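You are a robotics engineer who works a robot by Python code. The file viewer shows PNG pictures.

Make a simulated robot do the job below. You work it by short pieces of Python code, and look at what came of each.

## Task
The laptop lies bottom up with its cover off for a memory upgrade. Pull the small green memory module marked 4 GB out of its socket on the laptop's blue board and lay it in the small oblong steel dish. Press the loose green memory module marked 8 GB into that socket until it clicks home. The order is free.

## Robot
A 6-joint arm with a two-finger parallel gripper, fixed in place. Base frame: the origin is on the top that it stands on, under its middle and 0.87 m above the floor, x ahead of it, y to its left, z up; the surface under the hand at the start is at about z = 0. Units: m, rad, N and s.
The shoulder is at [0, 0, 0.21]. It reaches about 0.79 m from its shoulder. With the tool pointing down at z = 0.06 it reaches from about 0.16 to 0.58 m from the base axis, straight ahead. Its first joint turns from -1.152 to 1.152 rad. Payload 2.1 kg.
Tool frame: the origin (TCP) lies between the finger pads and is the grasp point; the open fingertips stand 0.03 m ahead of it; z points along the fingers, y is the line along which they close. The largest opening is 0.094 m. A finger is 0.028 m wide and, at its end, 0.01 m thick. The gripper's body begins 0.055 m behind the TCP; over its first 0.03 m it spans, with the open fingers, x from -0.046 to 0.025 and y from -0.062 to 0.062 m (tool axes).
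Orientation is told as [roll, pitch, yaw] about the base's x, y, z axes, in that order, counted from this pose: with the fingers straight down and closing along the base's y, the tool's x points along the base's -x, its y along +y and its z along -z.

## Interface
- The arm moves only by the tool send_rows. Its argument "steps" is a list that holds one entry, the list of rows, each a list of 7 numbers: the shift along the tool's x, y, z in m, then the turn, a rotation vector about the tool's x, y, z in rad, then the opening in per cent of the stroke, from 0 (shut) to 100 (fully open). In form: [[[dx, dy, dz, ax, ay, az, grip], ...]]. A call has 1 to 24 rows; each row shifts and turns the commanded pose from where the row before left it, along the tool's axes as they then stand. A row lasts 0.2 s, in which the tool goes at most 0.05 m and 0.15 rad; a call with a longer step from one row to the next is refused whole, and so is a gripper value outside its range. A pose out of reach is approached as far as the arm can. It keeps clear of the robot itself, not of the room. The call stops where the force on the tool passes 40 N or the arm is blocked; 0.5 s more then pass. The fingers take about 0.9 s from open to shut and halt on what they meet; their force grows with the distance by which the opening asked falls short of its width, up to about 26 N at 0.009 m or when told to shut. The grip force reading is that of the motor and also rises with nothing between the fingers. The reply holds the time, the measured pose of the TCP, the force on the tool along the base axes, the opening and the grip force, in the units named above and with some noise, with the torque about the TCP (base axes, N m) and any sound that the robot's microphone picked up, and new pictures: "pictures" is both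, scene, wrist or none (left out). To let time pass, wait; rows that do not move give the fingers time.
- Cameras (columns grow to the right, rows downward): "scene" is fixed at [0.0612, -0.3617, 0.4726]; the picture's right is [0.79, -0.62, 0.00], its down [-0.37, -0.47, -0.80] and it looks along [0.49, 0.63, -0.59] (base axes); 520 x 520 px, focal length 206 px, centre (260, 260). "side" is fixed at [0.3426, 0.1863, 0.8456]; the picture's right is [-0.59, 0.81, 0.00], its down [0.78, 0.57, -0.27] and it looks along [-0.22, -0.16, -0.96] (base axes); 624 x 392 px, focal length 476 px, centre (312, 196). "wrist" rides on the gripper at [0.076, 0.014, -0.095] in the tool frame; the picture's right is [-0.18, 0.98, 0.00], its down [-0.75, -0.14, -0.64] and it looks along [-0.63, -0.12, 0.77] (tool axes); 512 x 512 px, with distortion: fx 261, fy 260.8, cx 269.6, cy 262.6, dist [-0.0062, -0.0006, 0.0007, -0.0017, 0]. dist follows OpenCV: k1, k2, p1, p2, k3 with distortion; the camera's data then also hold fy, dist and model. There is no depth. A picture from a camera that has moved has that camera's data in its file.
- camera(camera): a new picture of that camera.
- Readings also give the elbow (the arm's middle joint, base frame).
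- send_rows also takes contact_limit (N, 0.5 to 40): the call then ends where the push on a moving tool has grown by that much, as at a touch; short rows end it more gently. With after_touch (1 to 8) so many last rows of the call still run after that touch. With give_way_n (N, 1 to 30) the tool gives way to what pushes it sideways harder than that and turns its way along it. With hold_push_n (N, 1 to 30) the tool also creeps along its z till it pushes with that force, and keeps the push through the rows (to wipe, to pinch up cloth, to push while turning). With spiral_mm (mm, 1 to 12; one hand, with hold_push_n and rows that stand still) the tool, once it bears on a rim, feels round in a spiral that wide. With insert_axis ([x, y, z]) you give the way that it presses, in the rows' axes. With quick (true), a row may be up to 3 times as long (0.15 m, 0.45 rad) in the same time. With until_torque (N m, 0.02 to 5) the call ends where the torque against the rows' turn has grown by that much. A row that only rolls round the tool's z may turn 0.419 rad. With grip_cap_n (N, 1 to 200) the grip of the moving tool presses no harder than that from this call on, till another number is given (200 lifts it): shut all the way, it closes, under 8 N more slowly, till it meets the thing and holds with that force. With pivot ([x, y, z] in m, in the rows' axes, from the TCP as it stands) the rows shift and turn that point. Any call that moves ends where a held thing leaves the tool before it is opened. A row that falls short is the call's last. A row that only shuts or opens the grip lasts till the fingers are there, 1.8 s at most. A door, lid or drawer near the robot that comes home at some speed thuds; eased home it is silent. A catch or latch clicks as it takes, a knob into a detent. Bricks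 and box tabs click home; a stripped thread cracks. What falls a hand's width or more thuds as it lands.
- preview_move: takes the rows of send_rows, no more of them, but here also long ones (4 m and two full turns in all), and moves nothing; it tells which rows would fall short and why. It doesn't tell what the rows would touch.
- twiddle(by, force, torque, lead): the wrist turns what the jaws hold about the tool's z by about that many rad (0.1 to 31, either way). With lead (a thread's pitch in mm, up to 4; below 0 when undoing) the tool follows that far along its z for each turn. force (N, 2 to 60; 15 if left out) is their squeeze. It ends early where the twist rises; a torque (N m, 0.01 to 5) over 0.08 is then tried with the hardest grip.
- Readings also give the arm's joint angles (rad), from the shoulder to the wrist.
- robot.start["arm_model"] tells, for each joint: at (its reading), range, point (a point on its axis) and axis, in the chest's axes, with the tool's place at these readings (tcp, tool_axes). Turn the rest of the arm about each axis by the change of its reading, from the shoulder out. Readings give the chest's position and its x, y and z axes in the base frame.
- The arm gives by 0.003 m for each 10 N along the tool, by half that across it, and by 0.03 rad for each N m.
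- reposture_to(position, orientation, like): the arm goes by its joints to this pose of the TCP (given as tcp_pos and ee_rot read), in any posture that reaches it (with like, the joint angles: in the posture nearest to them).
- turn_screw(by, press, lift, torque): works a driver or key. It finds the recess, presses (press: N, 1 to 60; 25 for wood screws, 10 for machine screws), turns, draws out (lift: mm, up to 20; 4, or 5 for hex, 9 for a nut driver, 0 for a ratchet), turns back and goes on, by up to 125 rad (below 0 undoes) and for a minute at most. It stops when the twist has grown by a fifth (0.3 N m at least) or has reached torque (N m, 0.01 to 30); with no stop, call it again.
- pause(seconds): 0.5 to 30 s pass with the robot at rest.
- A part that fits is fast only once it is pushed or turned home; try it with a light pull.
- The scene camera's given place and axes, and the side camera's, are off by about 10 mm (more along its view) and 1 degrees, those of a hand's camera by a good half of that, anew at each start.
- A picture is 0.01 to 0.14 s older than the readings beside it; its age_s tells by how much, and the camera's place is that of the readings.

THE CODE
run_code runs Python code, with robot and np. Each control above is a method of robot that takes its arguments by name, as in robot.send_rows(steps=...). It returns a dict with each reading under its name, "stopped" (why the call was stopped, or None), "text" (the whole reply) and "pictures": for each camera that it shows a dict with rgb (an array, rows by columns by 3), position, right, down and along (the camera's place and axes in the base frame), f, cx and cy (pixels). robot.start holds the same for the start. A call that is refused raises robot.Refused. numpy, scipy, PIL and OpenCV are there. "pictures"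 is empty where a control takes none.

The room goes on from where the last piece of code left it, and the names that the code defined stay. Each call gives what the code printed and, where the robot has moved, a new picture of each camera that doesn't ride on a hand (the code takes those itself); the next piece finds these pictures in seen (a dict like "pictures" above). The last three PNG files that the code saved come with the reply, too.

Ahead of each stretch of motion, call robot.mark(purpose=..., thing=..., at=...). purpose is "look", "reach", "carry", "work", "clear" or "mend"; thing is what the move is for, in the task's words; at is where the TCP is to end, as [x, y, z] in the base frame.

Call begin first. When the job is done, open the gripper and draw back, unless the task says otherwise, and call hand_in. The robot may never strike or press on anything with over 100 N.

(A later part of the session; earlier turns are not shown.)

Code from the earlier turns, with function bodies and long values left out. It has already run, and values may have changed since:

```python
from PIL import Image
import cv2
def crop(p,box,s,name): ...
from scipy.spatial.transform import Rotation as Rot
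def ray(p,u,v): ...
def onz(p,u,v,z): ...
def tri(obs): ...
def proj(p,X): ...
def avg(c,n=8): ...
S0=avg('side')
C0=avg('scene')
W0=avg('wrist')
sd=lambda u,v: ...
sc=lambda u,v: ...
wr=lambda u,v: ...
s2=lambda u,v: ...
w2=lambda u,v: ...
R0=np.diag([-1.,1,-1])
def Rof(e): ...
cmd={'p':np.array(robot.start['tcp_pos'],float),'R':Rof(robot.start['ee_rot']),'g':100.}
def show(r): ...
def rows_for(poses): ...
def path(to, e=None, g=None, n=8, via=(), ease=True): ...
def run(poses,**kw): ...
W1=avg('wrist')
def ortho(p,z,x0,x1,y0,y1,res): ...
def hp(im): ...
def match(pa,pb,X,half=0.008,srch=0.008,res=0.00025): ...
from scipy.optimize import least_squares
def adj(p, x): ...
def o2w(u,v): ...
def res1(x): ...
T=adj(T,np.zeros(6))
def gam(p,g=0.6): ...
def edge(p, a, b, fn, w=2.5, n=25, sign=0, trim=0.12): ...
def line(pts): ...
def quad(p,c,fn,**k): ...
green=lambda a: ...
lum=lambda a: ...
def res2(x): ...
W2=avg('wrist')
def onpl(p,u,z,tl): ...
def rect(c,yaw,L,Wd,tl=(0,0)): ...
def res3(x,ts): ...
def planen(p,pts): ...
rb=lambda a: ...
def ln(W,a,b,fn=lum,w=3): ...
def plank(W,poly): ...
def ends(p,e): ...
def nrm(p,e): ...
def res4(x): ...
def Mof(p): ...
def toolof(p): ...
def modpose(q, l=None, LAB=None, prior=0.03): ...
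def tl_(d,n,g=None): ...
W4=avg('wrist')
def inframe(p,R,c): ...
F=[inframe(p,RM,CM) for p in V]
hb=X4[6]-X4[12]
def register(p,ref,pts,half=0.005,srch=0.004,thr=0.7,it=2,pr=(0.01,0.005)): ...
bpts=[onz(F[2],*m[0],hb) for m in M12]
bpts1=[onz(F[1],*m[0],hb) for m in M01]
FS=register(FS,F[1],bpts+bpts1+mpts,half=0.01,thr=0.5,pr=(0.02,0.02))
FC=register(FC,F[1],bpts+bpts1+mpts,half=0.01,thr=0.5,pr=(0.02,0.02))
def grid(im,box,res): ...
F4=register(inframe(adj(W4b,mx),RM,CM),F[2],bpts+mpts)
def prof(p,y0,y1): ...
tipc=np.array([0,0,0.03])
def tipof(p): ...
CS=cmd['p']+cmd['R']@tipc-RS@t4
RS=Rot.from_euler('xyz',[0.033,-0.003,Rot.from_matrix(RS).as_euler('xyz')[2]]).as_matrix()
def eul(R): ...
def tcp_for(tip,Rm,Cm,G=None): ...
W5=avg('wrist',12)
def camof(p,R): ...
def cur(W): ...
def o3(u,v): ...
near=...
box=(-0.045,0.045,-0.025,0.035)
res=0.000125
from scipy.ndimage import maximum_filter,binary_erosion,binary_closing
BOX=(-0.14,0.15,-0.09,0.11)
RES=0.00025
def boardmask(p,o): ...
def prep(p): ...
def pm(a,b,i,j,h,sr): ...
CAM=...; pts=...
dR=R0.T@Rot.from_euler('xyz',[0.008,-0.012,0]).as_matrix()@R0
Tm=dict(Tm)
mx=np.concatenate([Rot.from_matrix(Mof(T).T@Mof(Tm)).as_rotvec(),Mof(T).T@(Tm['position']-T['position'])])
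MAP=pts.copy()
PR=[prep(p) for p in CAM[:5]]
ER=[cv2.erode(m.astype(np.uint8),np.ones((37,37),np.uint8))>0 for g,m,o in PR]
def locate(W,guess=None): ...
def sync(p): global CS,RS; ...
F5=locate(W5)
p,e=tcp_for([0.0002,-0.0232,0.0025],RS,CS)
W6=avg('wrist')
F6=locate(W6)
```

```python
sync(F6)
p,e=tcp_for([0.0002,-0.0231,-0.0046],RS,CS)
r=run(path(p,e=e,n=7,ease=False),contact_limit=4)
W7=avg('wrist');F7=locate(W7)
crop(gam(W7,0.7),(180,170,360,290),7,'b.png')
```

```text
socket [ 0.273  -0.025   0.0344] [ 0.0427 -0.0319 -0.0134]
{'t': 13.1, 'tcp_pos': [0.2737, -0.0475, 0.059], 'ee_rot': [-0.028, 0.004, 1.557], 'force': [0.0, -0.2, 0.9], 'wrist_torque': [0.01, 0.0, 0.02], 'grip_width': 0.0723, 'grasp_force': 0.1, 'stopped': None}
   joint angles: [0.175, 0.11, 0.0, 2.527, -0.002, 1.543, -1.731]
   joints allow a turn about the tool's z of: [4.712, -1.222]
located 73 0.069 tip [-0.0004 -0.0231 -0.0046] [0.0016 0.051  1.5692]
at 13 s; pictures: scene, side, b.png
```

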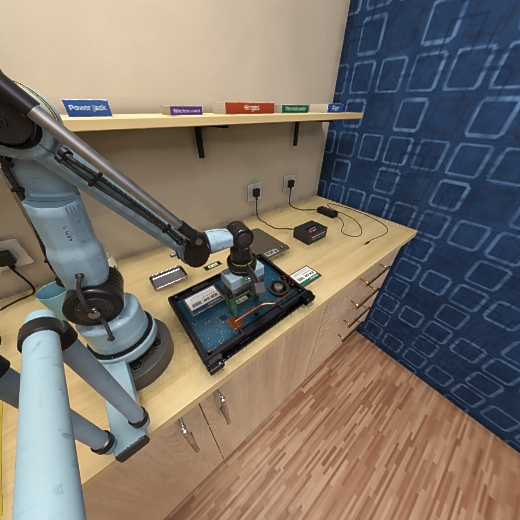

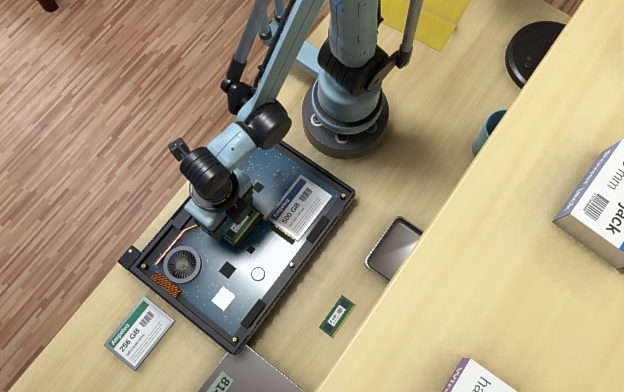

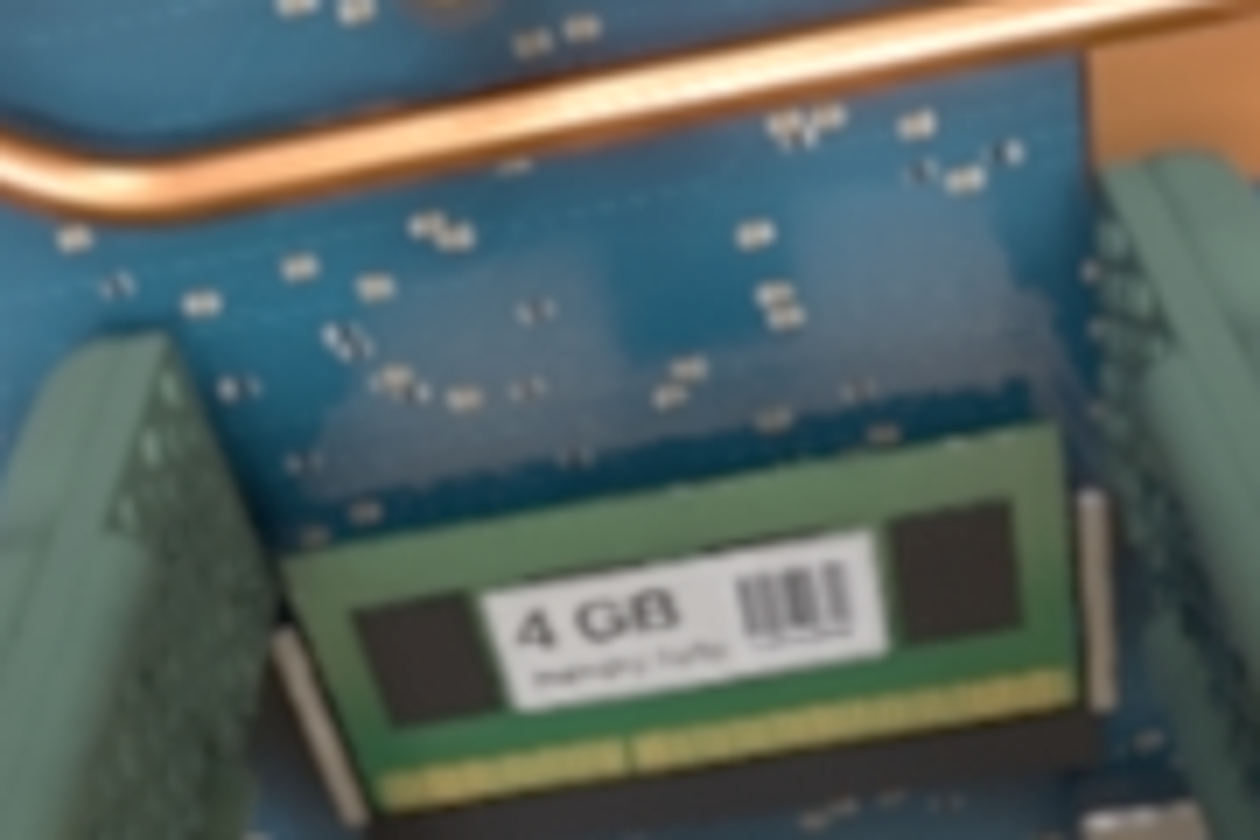

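```python
sync(F7)
p,e=tcp_for([0.0002,-0.0231,-0.0046],RS,CS)
ps=path(p,e=e,g=70,n=1)
ps+=[(ps[-1][0],ps[-1][1],63)]*3
r=run(ps)
W8=avg('wrist');F8=locate(W8)
crop(gam(W8,0.7),(180,180,360,300),7,'b.png')
```

```text
socket [ 0.2735 -0.0249  0.0344] [ 0.0437 -0.0336 -0.0118]
{'t': 14.3, 'tcp_pos': [0.274, -0.0467, 0.0581], 'ee_rot': [-0.033, -0.004, 1.557], 'force': [2.0, 3.2, 0.2], 'wrist_torque': [0.03, -0.01, -0.04], 'grip_width': 0.0664, 'grasp_force': 20.5, 'stopped': None}
   mean force: [1.89, 1.5, 0.28]
   joint angles: [0.18, 0.108, 0.0, 2.527, 0.009, 1.538, -1.737]
   joints allow a turn about the tool's z of: [4.712, -1.222]
located 73 0.065 tip [ 0.0006 -0.0224 -0.0045] [-0.0053  0.0436  1.569 ]
at 14 s; pictures: scene, side, b.png
```

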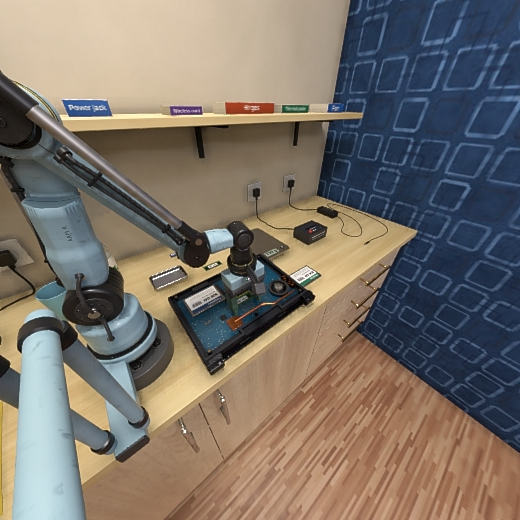

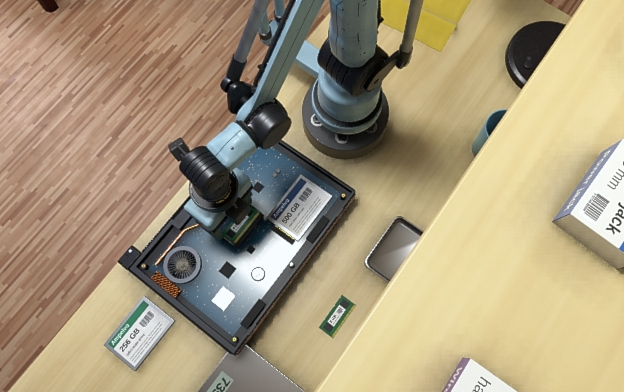

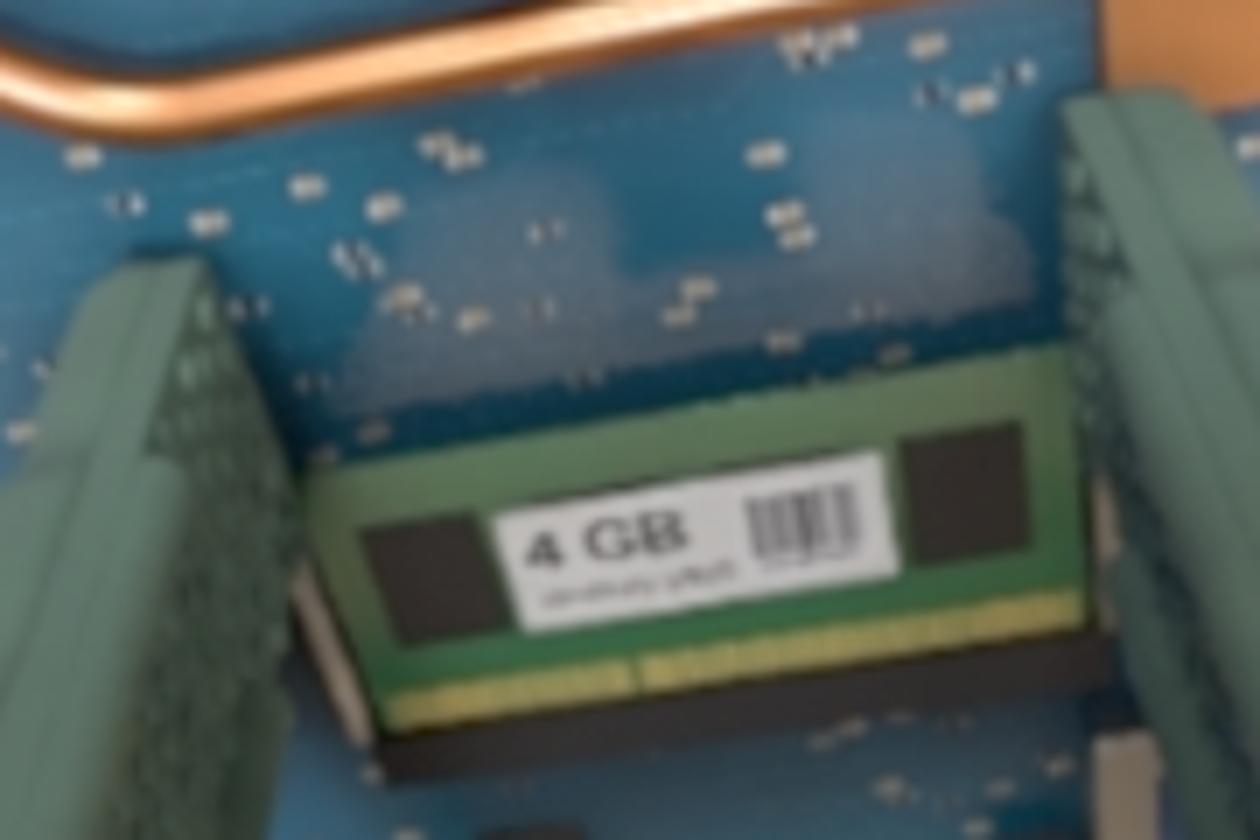

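```python
robot.mark(purpose='work',thing='4 GB memory module',at=(cmd['p']+RS@[0,-0.001,0.012]).tolist())
r=run(path(cmd['p']+RS@[0,-0.0002,0.004],n=5,ease=False))
W9=avg('wrist');F9=locate(W9)
crop(gam(W9,0.7),(180,180,360,300),7,'b.png')
```

```text
{'t': 15.6, 'tcp_pos': [0.2732, -0.0486, 0.0626], 'ee_rot': [-0.033, -0.002, 1.559], 'force': [0.5, 0.5, 0.3], 'wrist_torque': [-0.03, 0.0, -0.02], 'grip_width': 0.0664, 'grasp_force': 20.5, 'stopped': None}
   joint angles: [0.182, 0.089, 0.0, 2.506, 0.007, 1.538, -1.738]
   joints allow a turn about the tool's z of: [4.712, -1.222]
   heard: pop
located 79 0.057 tip [ 0.0001 -0.023  -0.0012] [-0.005   0.0446  1.5692]
at 16 s; pictures: scene, side, b.png
```

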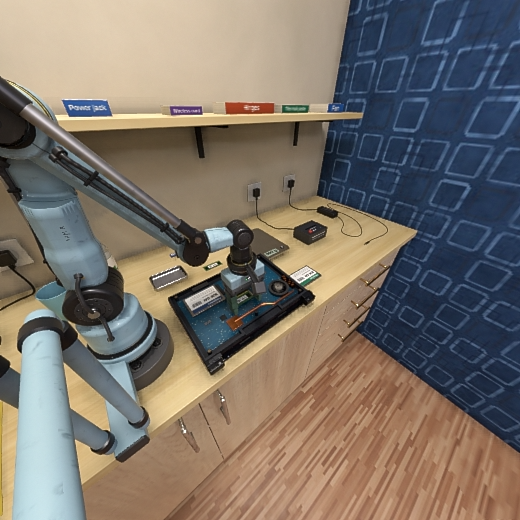

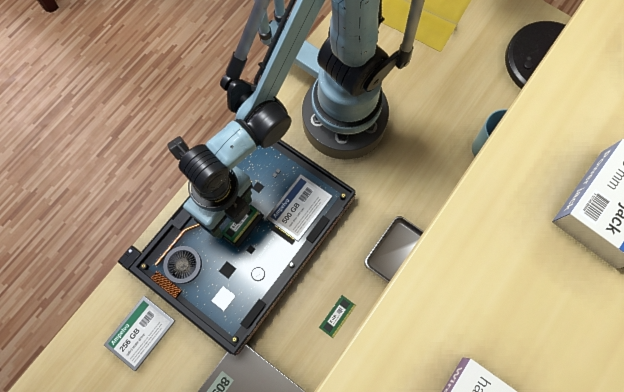

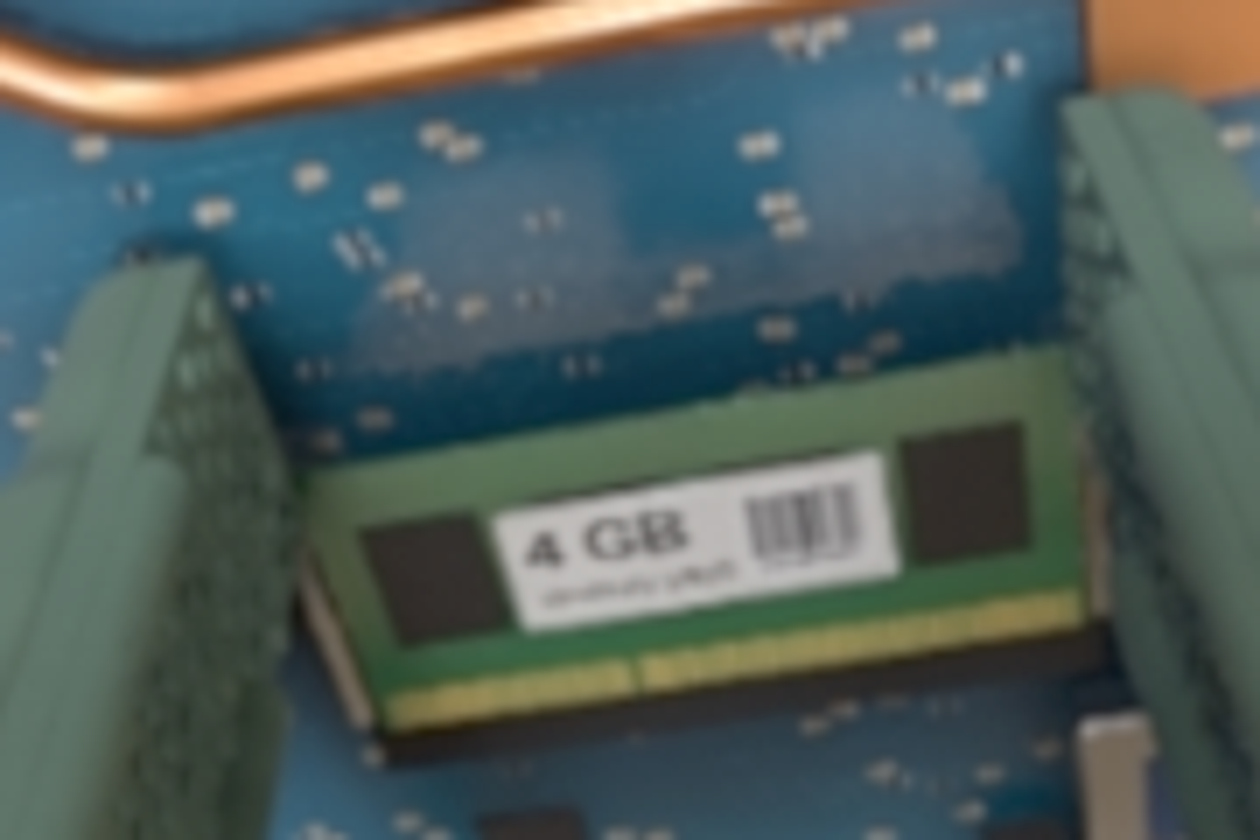

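```python
RW=Rot.from_euler('xyz',[0.0432,-0.029,-0.012]).as_matrix();CW=np.array([0.2737,-0.0246,0.0343])
def toworld(p): return inframe(p,RW.T,-RW.T@CW)
GS,GC=toworld(CAM[5]),toworld(CAM[6]);print(GS['position'],GC['position'])
print('label8',tri([(GS,310+427/16-.5,285+492/16-.5),(GC,140+873/12-.5,250+187/12-.5)]))
box=(0.05,0.40,0.13,0.33);res=0.0004
def ticks(im,box,res,st=0.02):
    im=im.copy()
    for x in np.arange(np.ceil(box[0]/st)*st,box[1],st):
        for y in np.arange(np.ceil(box[2]/st)*st,box[3],st): cv2.circle(im,(int(round((y-box[2])/res)),int(round((x-box[0])/res))),1,(255,0,0),-1)
    return im
Image.fromarray(np.hstack([ticks(ortho(p,0.003,*box,res),box,res) for p in [GS,GC,toworld(CAM[1])]])).save('a.png')
box=(0.06,0.23,0.16,0.30);res=0.00025
Image.fromarray(np.hstack([ticks(ortho(p,0.02,*box,res),box,res) for p in [GS,GC]])).save('b.png')
n=np.cross(ray(GS,318,391),ray(GS,612,0))
for uv in [(362,117),(312,119),(60,130),(60,122)]:
    d=ray(GC,*uv); t=n@(GS['position']-GC['position'])/(n@d); print('shelf',GC['position']+t*d)
```

```text
[0.3368 0.1799 0.8342] [ 0.057  -0.3675  0.4719]
label8 (array([0.3016, 0.1981, 0.0044]), [4.602037170058472e-05, 4.602037170038584e-05])
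shelf [1.0548 0.174  0.4389]
shelf [0.7497 0.1903 0.4371]
shelf [0.0565 0.2273 0.4315]
shelf [0.0621 0.226  0.444 ]
at 16 s; pictures: a.png, b.png
```

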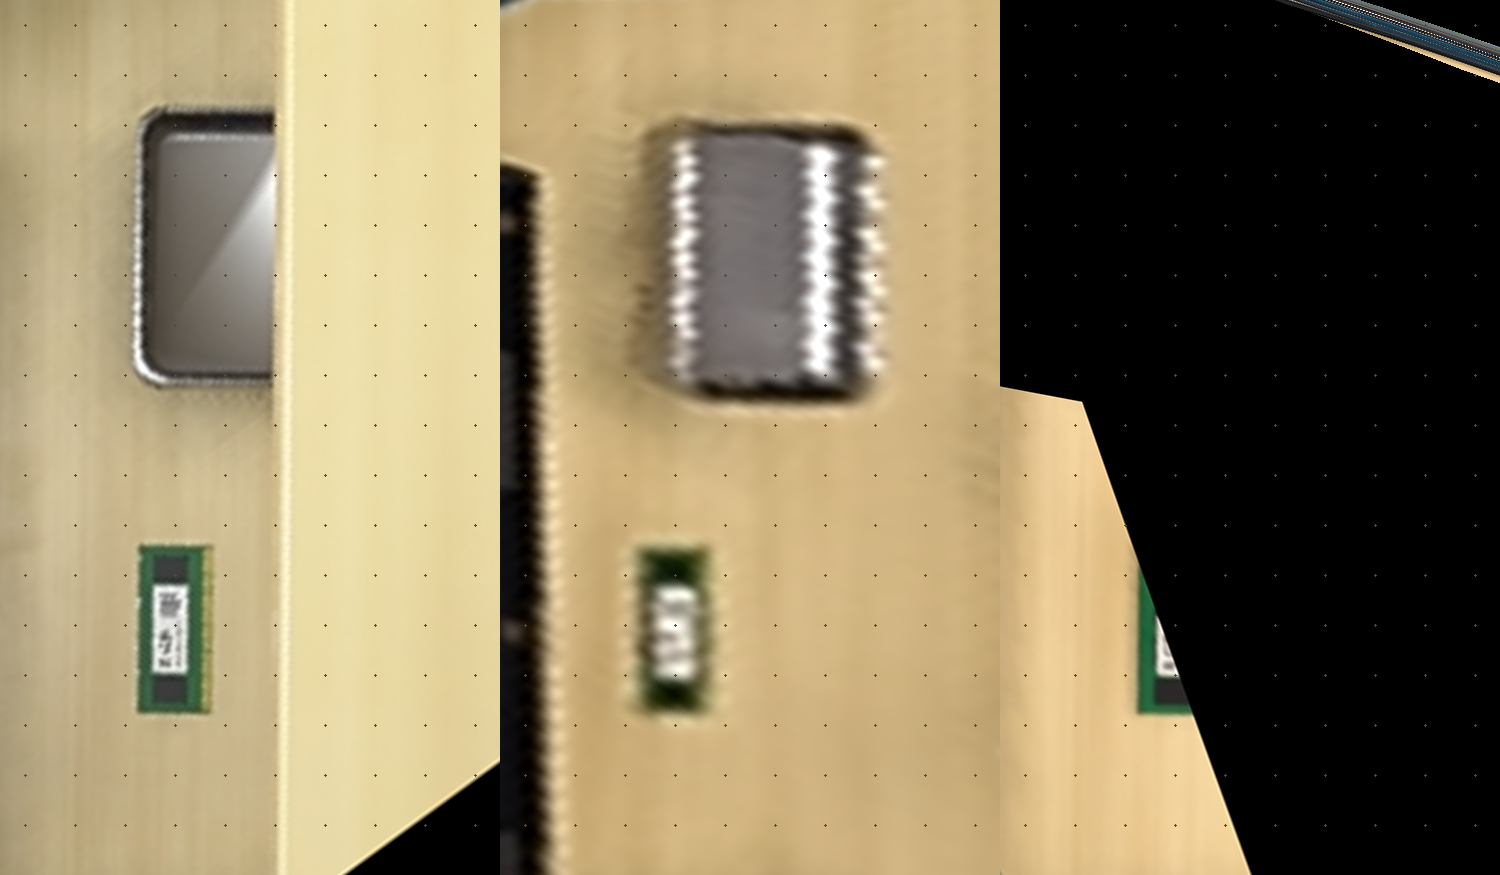

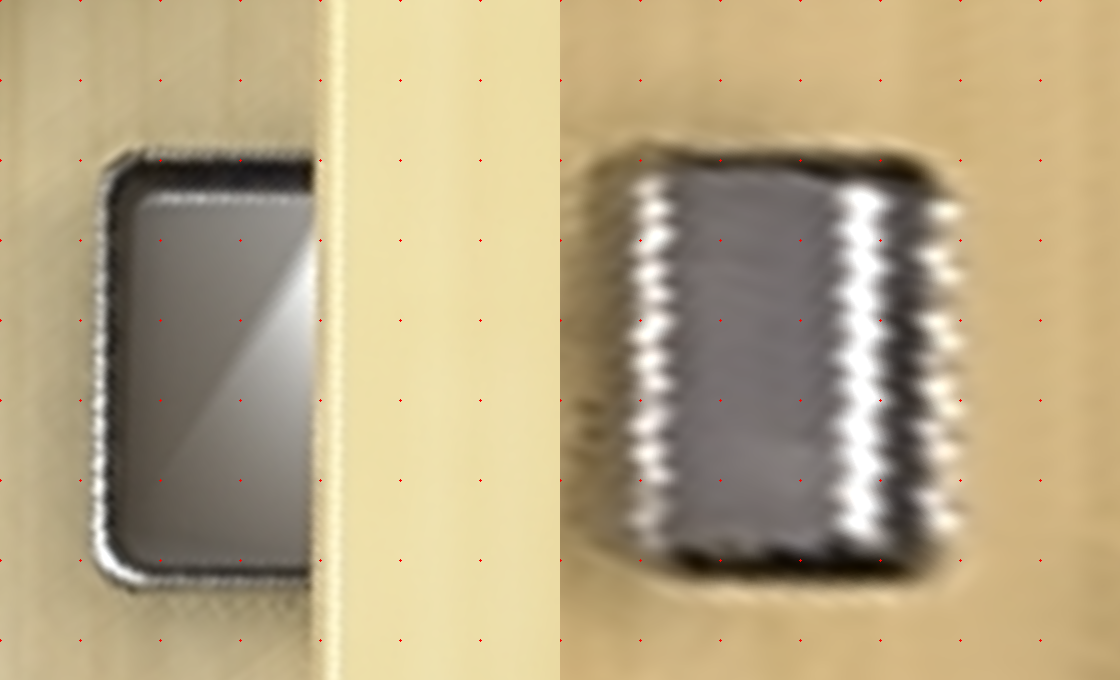

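```python
for u,v in [(668,79),(590,92),(555,125),(490,275),(390,330),(300,480),(95,845)]:
    d=ray(Tm,90+u/7-.5,210+v/7-.5);print(Tm['position']+d*(0.0135-Tm['position'][0])/d[0])
G4=Rof([-0.005,0.0446,1.5692])
p,e=tcp_for([0.1515,0.212,0.034],np.eye(3),np.zeros(3),G4);print(p,e)
ps=path(p,e=e,n=16,via=[cmd['p']+[-0.002,-0.004,0.075],p+[0.005,-0.012,0.075]])
print(np.array([a[0] for a in ps]))
pv=robot.preview_move(steps=[rows_for(ps)])['text'];print(pv)
if 'every row' in pv:
    robot.mark(purpose='carry',thing='4 GB memory module',at=[0.1515,0.2133,0.034])
    r=run(ps)
    W10=avg('wrist');print(toolof(adj(W10,mx)))
    crop(gam(W10,0.8),(140,120,400,330),4,'b.png')
```

```text
[ 0.0135 -0.0491  0.0311]
[ 0.0135 -0.0561  0.0314]
[ 0.0135 -0.0579  0.0269]
[ 0.0135 -0.0568  0.0064]
[ 0.0135 -0.0629  0.0016]
[ 0.0135 -0.0634 -0.0138]
[ 0.0135 -0.0635 -0.0421]
[0.1514 0.2133 0.064 ] [-0.005   0.0446  1.5692]
[[ 0.2719 -0.0476  0.0697]
 [ 0.2702 -0.0447  0.0786]
 [ 0.2664 -0.0375  0.0884]
 [ 0.2603 -0.025   0.0981]
 [ 0.2515 -0.0065  0.1067]
 [ 0.2403  0.0175  0.1136]
 [ 0.2272  0.0458  0.118 ]
 [ 0.213   0.0767  0.1196]
 [ 0.1988  0.1078  0.1183]
 [ 0.1856  0.1371  0.1141]
 [ 0.1741  0.1625  0.1075]
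 [ 0.1649  0.1828  0.099 ]
 [ 0.1584  0.1974  0.0894]
 [ 0.1543  0.2067  0.0797]
 [ 0.1522  0.2115  0.0709]
 [ 0.1514  0.2133  0.064 ]]
every row is in reach
{'t': 19.2, 'tcp_pos': [0.1528, 0.212, 0.0638], 'ee_rot': [-0.007, 0.037, 1.566], 'force': [1.0, -0.3, 1.3], 'wrist_torque': [-0.01, -0.01, 0.03], 'grip_width': 0.0664, 'grasp_force': 20.9, 'stopped': None}
   joint angles: [-0.967, 0.065, 0.0, 2.496, -0.024, 1.597, -0.599]
   joints allow a turn about the tool's z of: [3.491, -2.269]
(array([0.153 , 0.2132, 0.0638]), array([-0.0064,  0.0374,  1.5638]))
at 19 s; pictures: scene, side, b.png
```

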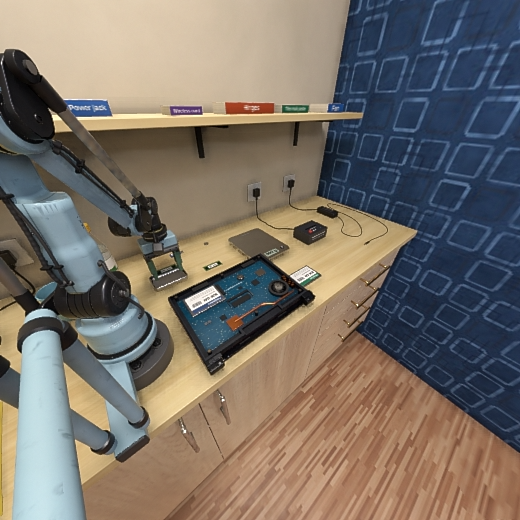

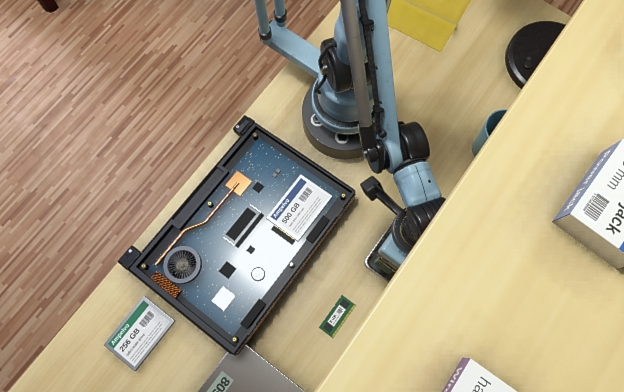

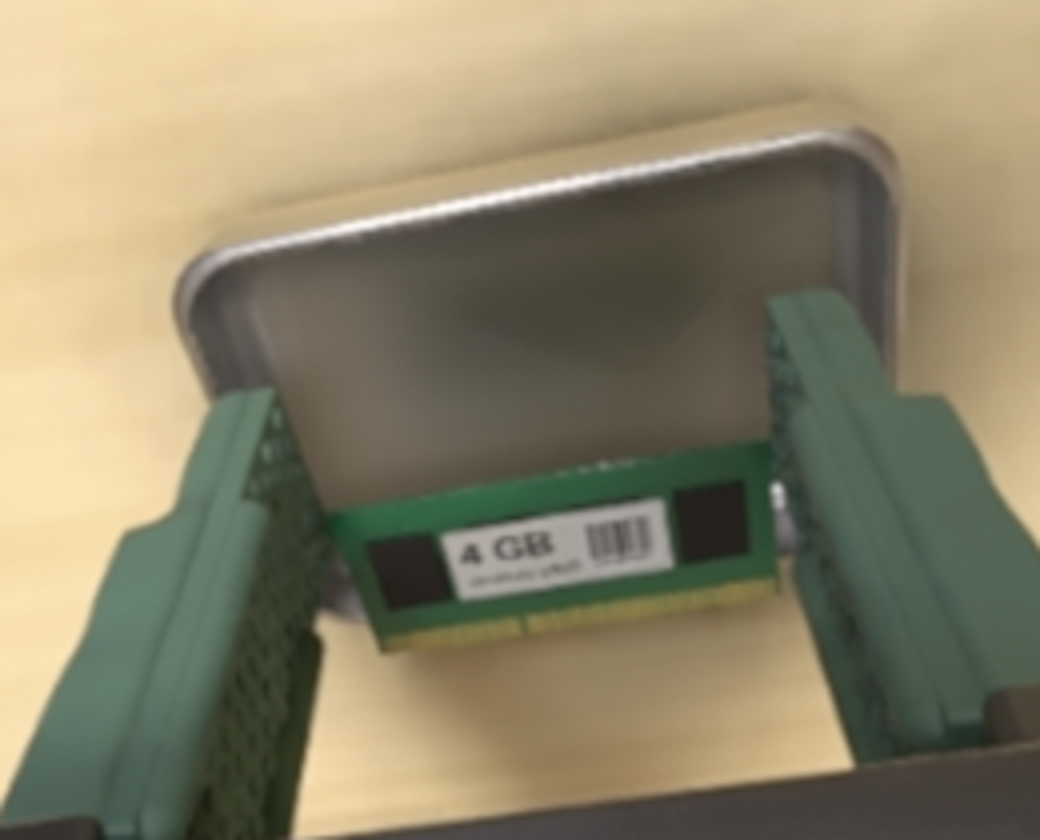

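```python
G10=cur(W10);box=(0.08,0.23,0.16,0.28);res=0.00025
Image.fromarray(np.hstack([ticks(ortho(gam(G10,0.8),z,*box,res),box,res,0.01) for z in [0.018,0.002]])).save('a.png')
for n,(u,v,z) in dict(rimL=(183,320,.018),rimR=(893,210,.018),rimN=(530,190,.018),flL=(262,330,.002),flR=(833,230,.002),far=(345,620,.018)).items(): print(n,onz(G10,140+u/4-.5,120+v/4-.5,z))
S1=avg('side');C1=avg('scene')
FS1=dict(CAM[5]);FS1['rgb']=S1['rgb'];FC1=dict(CAM[6]);FC1['rgb']=C1['rgb']
box=(-0.045,0.045,-0.025,0.035);res=0.000125
Image.fromarray(np.hstack([grid(ortho(gam(p,0.7),0,*box,res),box,res) for p in [CAM[5],FS1,FC1]])).save('b.png')
```

```text
rimL [0.202  0.1919 0.018 ]
rimR [0.095  0.1963 0.018 ]
rimN [0.1458 0.1831 0.018 ]
flL [0.1963 0.2024 0.002 ]
flR [0.1    0.2041 0.002 ]
far [0.1959 0.2553 0.018 ]
at 19 s; pictures: a.png, b.png
```

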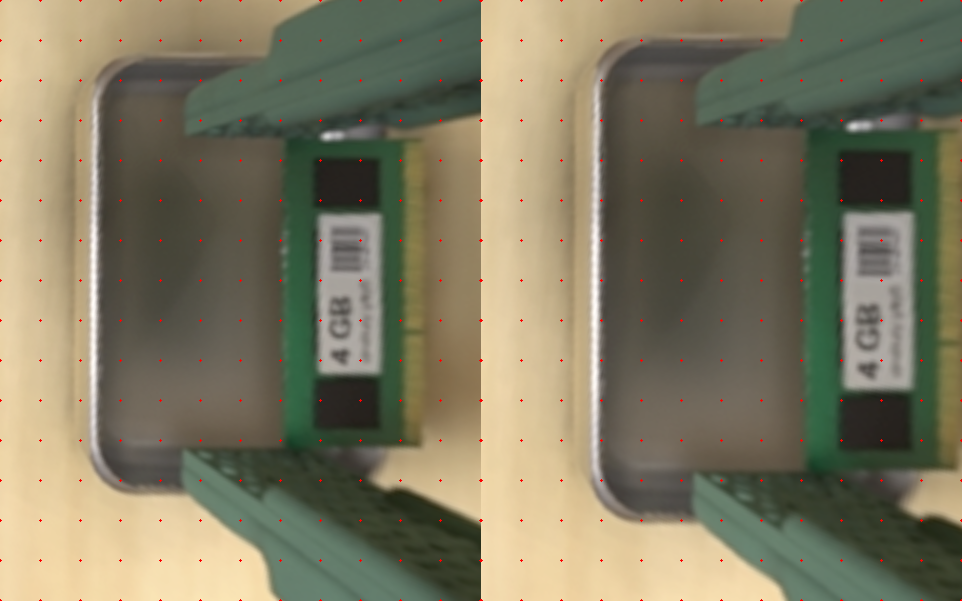

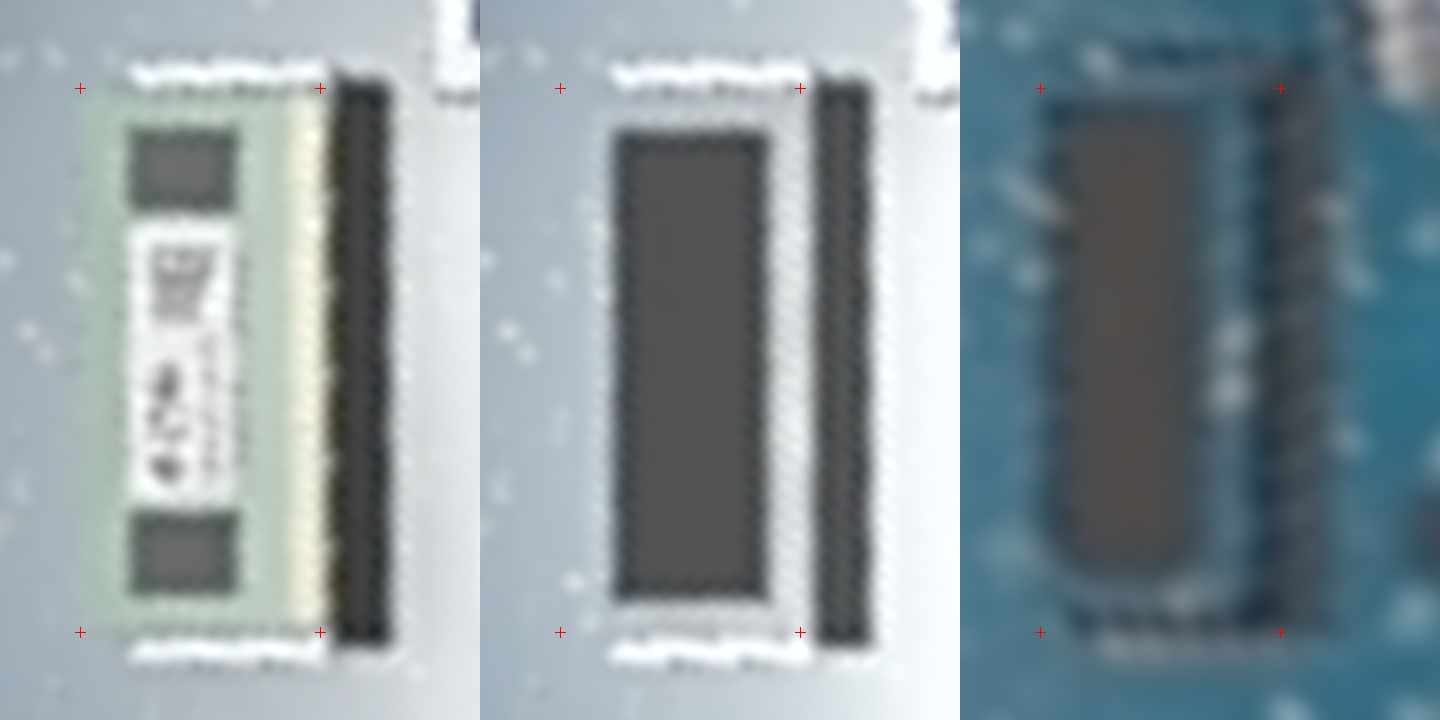

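```python
I3=np.eye(3);Z3=np.zeros(3)
p,e=tcp_for([0.1486,0.2098,0.007],I3,Z3,G4)
ps=path(p,e=e,n=6,via=[p+[0,0,0.014]],ease=False)
ps+=[(p+[0,0,-0.0008*i],ps[-1][1],cmd['g']) for i in range(1,9)]
r=run(ps,contact_limit=3)
W11=avg('wrist');print(toolof(adj(W11,mx)))
crop(gam(W11,0.8),(140,120,400,330),4,'b.png')
```

```text
{'t': 22.0, 'tcp_pos': [0.1494, 0.211, 0.035], 'ee_rot': [-0.007, 0.037, 1.566], 'force': [0.7, -0.5, 0.5], 'wrist_torque': [-0.03, -0.01, -0.01], 'grip_width': 0.0664, 'grasp_force': 21.0, 'stopped': "stopped in row 12: the force on the tool changed by as much as was asked; the commanded pose now lies on the row's line, as far along as the tool got"}
   joint angles: [-0.972, 0.211, 0.0, 2.681, -0.024, 1.597, -0.593]
   joints allow a turn about the tool's z of: [3.491, -2.269]
   stopped in row 12: the force on the tool changed by as much as was asked; the commanded pose now lies on the row's line, as far along as the tool got
(array([0.1496, 0.2099, 0.0345]), array([-0.0052,  0.0381,  1.5647]))
at 22 s; pictures: scene, side, b.png
```

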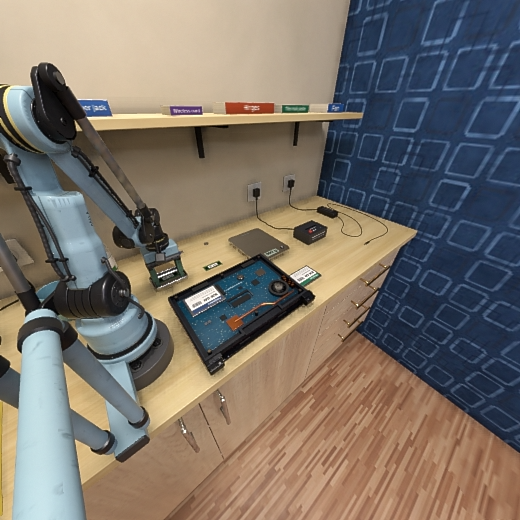

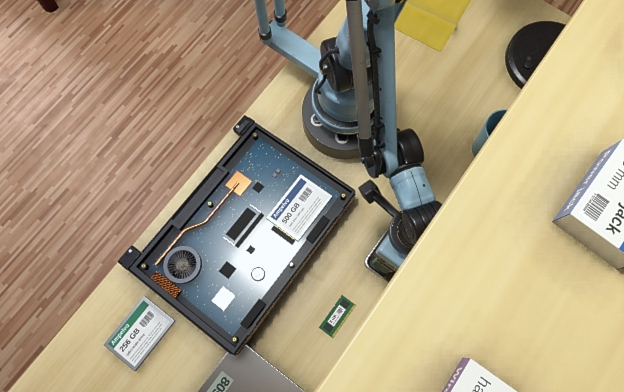

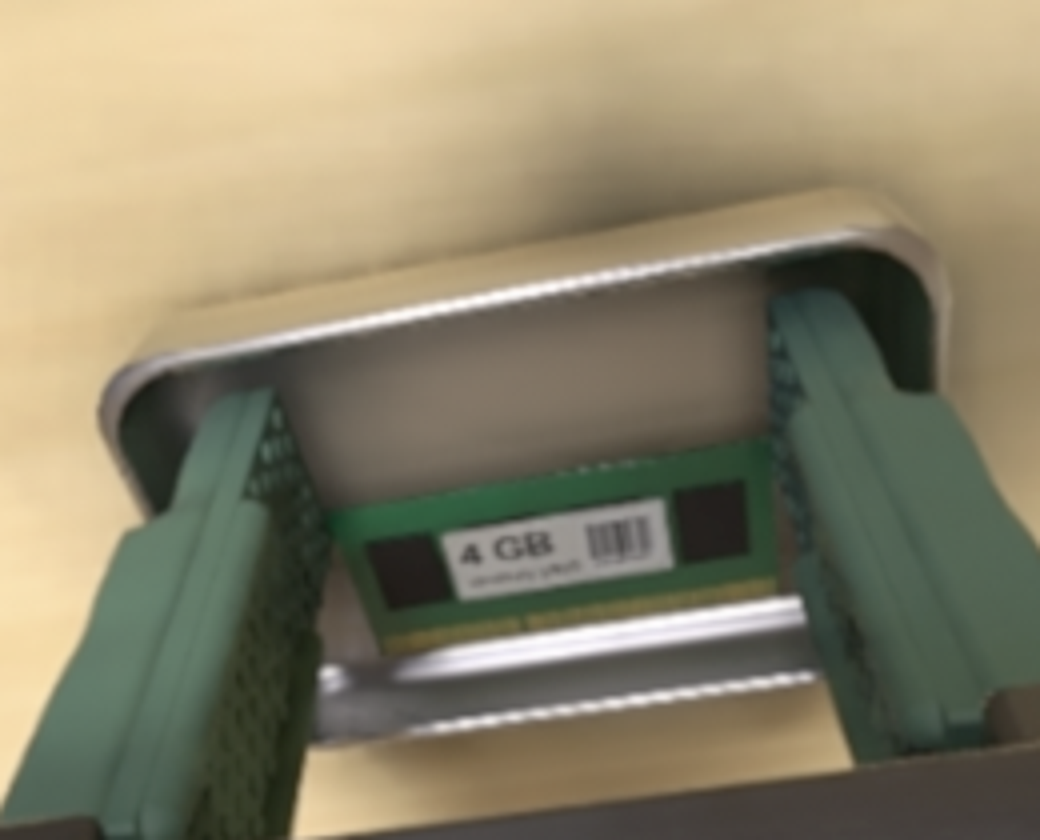

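```python
cmd['p']=np.array([p[0],p[1],0.0348])
robot.mark(purpose='clear',thing='4 GB memory module',at=[0.149,0.211,0.06])
r=run([(cmd['p'],cmd['R'],76.5)]*2)
Wx=avg('wrist',4);crop(gam(Wx,0.8),(140,120,400,330),4,'a.png')
if r['grip_width']>0.070:
    p,e=tcp_for([0.3005,0.2001-0.0228,0.028],I3,Z3)
    a=cmd['p'].copy();top=a+[0,0,0.02]
    ps=[(a+[0,0,z],cmd['R'],76.5) for z in [0.004,0.011,0.02]]
    cmd['p']=top
    ps+=path(p,e=e,g=80,n=10,via=[top+[0,0,0.04],p+[-0.005,0,0.035]],ease=False);cmd['p']=a
    robot.mark(purpose='reach',thing='8 GB memory module',at=[0.301,0.179,0.032])
    r=run(ps)
    W12=avg('wrist');print(toolof(adj(W12,mx)))
    crop(gam(W12,0.8),(170,150,370,300),6,'b.png')
```

```text
{'t': 23.0, 'tcp_pos': [0.1494, 0.211, 0.0351], 'ee_rot': [-0.007, 0.037, 1.566], 'force': [0.2, -0.4, 0.3], 'wrist_torque': [0.02, 0.02, 0.0], 'grip_width': 0.0718, 'grasp_force': 0.1, 'stopped': None}
   mean force: [0.11, -0.01, 0.3]
   joint angles: [-0.972, 0.211, 0.0, 2.681, -0.024, 1.597, -0.593]
   joints allow a turn about the tool's z of: [3.491, -2.269]
{'t': 26.1, 'tcp_pos': [0.3013, 0.179, 0.0576], 'ee_rot': [-0.002, 0.045, 1.565], 'force': [0.1, 0.7, -0.7], 'wrist_torque': [0.0, 0.04, 0.03], 'grip_width': 0.0746, 'grasp_force': 0.0, 'stopped': None}
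   joint angles: [-0.555, 0.375, 0.0, 2.431, -0.04, 1.593, -1.011]
   joints allow a turn about the tool's z of: [4.014, -1.92]
(array([0.3027, 0.179 , 0.0567]), array([-0.0011,  0.048 ,  1.5627]))
at 26 s; pictures: scene, side, a.png, b.png
```

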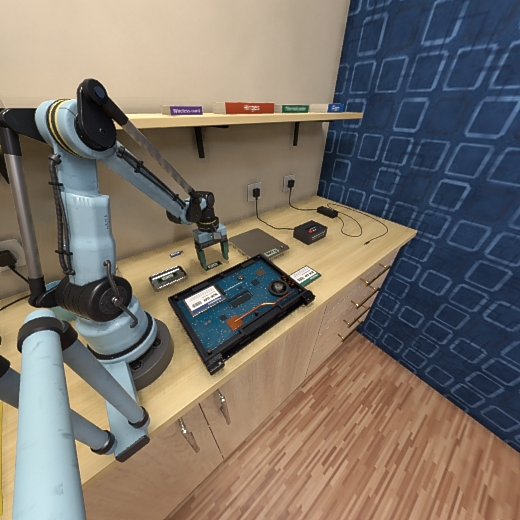

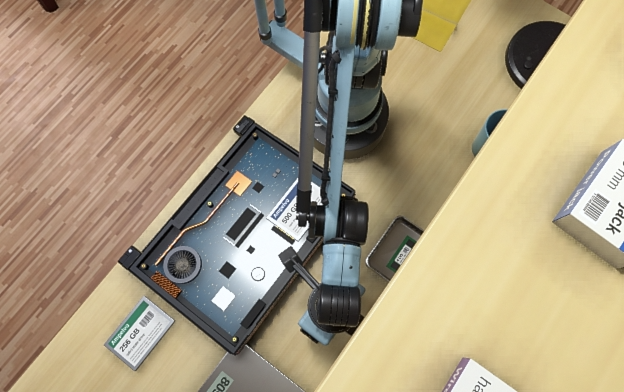

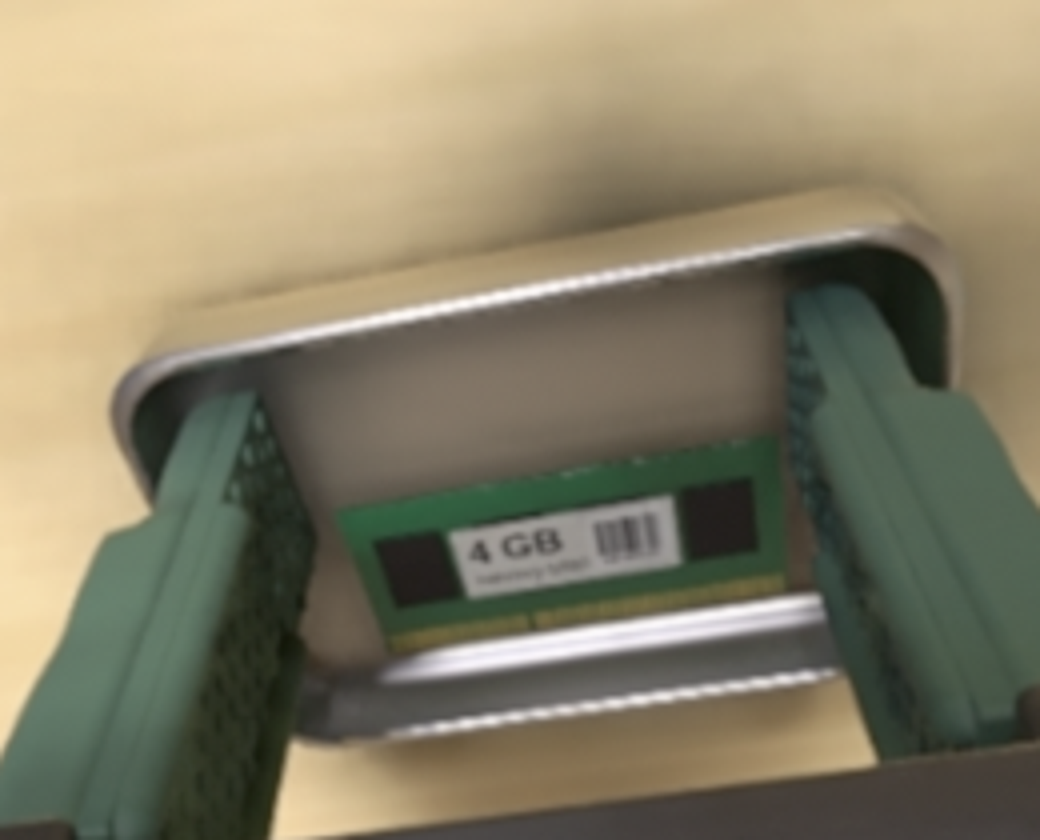

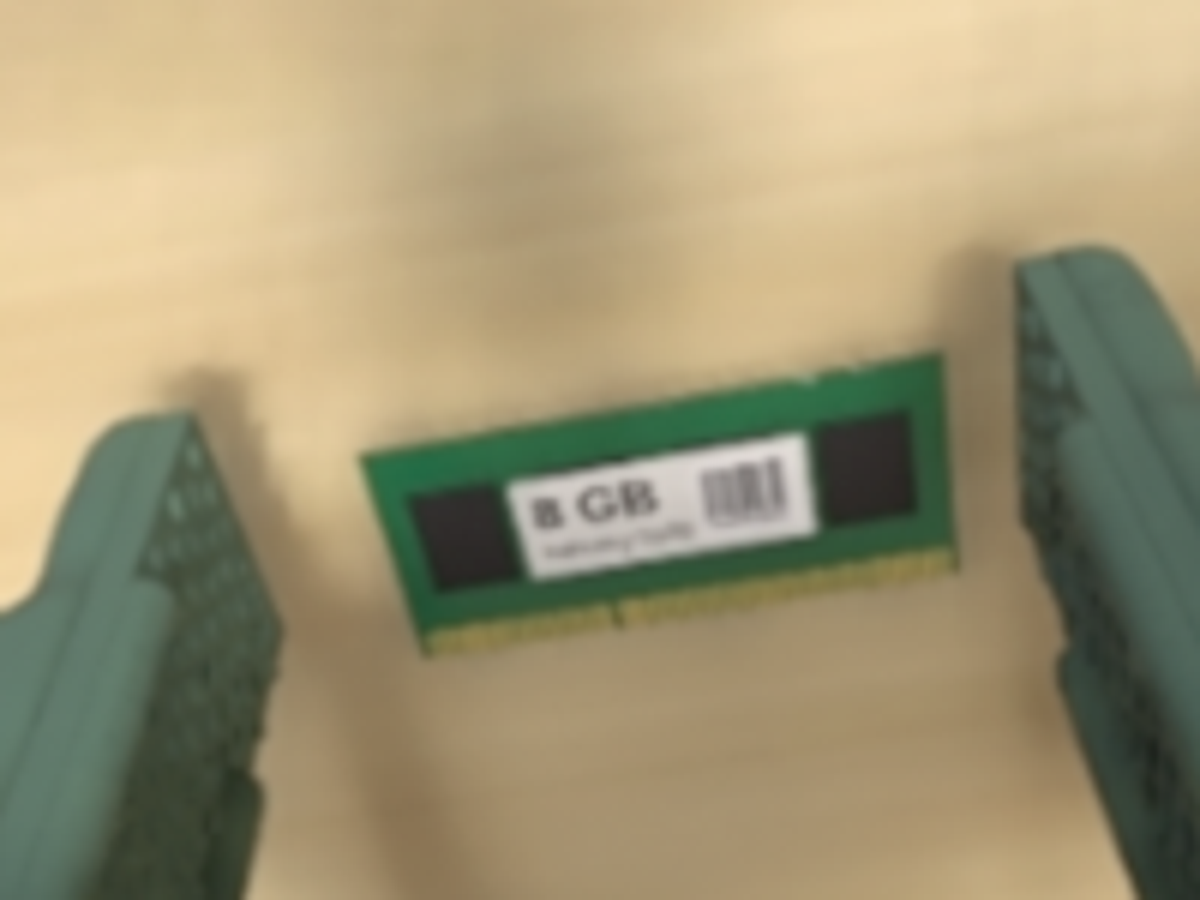

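```python
gch=lambda a:a[...,1]-0.5*(a[...,0]+a[...,2])
gg=lambda a:a[...,1]
def r4(x0,x1,y0,y1,z): return np.array([[x0,y0,z],[x0,y1,z],[x1,y1,z],[x1,y0,z]])
FE=[(r4(-0.0171,0.0178,-0.009,0.0047,0),lum),(r4(-0.029,-0.0185,-0.0094,0.0044,-0.0005),gg),(r4(0.019,0.0294,-0.0094,0.0044,-0.0005),gg)]
def feats(p):
    o=[]
    for X,fn in FE:
        q=quad(p,proj(p,X),fn,w=2,sign=(-1 if fn is lum else 1)*SG,n=20,trim=0.2);o.append(quad(p,q,fn,w=1.5,sign=(-1 if fn is lum else 1)*SG,n=20,trim=0.2))
    return np.vstack(o)
q=proj(F7,FE[0][0]);d=q[1]-q[0];SG=1 if np.array([-d[1],d[0]])@(q[0]-q.mean(0))>0 else -1
zs=np.vstack([X for X,f in FE])[:,2]
XS=[np.array([onz(p,*u,z) for u,z in zip(feats(p),zs)]) for p in [F5,F6,F7,F8]]
XF=np.mean(XS[:3],0);print(XF*1000);print(np.std(XS,0).max(0)*1000,(XS[3]-XF).mean(0)*1000)
def locmod(p,tilt=0.004):
    p0=p;x=np.zeros(6)
    for it in range(3):
        uu=feats(p)
        def f(x):
            q=adj(p0,x);dr=Rot.from_matrix(Mof(q)@Mof(p0).T).as_rotvec()
            return np.concatenate([(proj(q,XF)-uu).ravel()/0.15,dr[:2]/tilt])
        s=least_squares(f,x,loss='soft_l1',x_scale=0.01);x=s.x;p=adj(p0,x)
    print('module fit',round(np.median(np.abs(s.fun))*0.15,3),'tip in module frame',*tipof(p));return p
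g=inframe(adj(W12,mx),I3,np.array([0.3015,0.2,0.004]))
g['position']=g['position']-(onz(g,170+666/6-.5,150+509/6-.5,0)-XF[:4].mean(0))
N12=locmod(g)
print('label z',adj(W12,mx)['position'][2]-N12['position'][2])
box=(-0.045,0.045,-0.025,0.035);res=0.000125
Image.fromarray(np.hstack([grid(ortho(gam(p,0.7),0,*box,res),box,res) for p in [F5,N12]])).save('b.png')
```

```text
[[-16.8372  -9.1314   0.    ]
 [-16.9698   4.2594   0.    ]
 [ 17.5706   4.4682   0.    ]
 [ 17.6162  -9.0147   0.    ]
 [-29.1641  -9.77    -0.5   ]
 [-29.2036   4.6062  -0.5   ]
 [-16.8618   4.5767  -0.5   ]
 [-17.1196  -9.7987  -0.5   ]
 [ 17.7837  -9.9026  -0.5   ]
 [ 17.6607   4.5642  -0.5   ]
 [ 29.674    4.625   -0.5   ]
 [ 29.6945  -9.6591  -0.5   ]]
[0.1221 0.1391 0.    ] [-0.0227 -0.0354  0.    ]
module fit 0.068 tip in module frame [ 0.0022 -0.0226  0.0225] [-0.0016  0.0463  1.5724]
label z 0.004307105103205838
at 26 s; pictures: b.png
```

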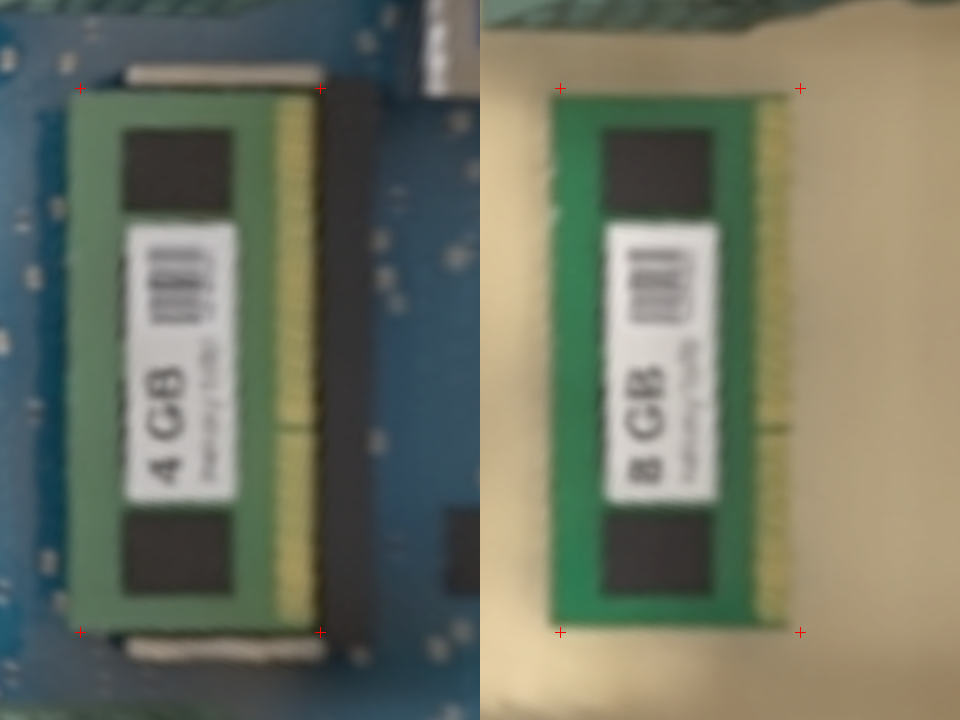

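```python
t,e=tipof(N12);RN=cmd['R']@Rof(e).T;CN=cmd['p']+cmd['R']@tipc-RN@t;print(CN,Rot.from_matrix(RN).as_euler('xyz'))
p,e=tcp_for([0.0004,-0.0230,0.001],RN,CN)
ps=path(p,e=e,n=5,via=[p+[0,0,0.011]],ease=False)
ps+=[(p+[0,0,-0.0007*i],ps[-1][1],cmd['g']) for i in range(1,11)]
r=run(ps,contact_limit=3)
W13=avg('wrist');print(toolof(adj(W13,mx)))
if r['stopped']: cmd['p']=np.array([p[0],p[1],r['tcp_pos'][2]+0.0003])
N13=locmod(inframe(cur(W13),RN,CN))
crop(gam(W13,0.7),(180,180,360,300),7,'b.png')
```

```text
[0.2983 0.1998 0.0054] [-0.0037  0.0016 -0.0017]
{'t': 29.7, 'tcp_pos': [0.2999, 0.1783, 0.0305], 'ee_rot': [-0.002, 0.048, 1.565], 'force': [-0.2, 0.0, 0.3], 'wrist_torque': [-0.01, 0.03, -0.01], 'grip_width': 0.0746, 'grasp_force': 0.0, 'stopped': "stopped in row 15: the force on the tool changed by as much as was asked; the commanded pose now lies on the row's line, as far along as the tool got"}
   joint angles: [-0.557, 0.466, 0.0, 2.545, -0.04, 1.593, -1.009]
   joints allow a turn about the tool's z of: [4.014, -1.92]
   stopped in row 15: the force on the tool changed by as much as was asked; the commanded pose now lies on the row's line, as far along as the tool got
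(array([0.3007, 0.1783, 0.0302]), array([-0.0028,  0.0471,  1.5633]))
module fit 0.082 tip in module frame [ 0.0008 -0.0229 -0.0043] [0.0003 0.0509 1.5736]
at 30 s; pictures: scene, side, b.png
```

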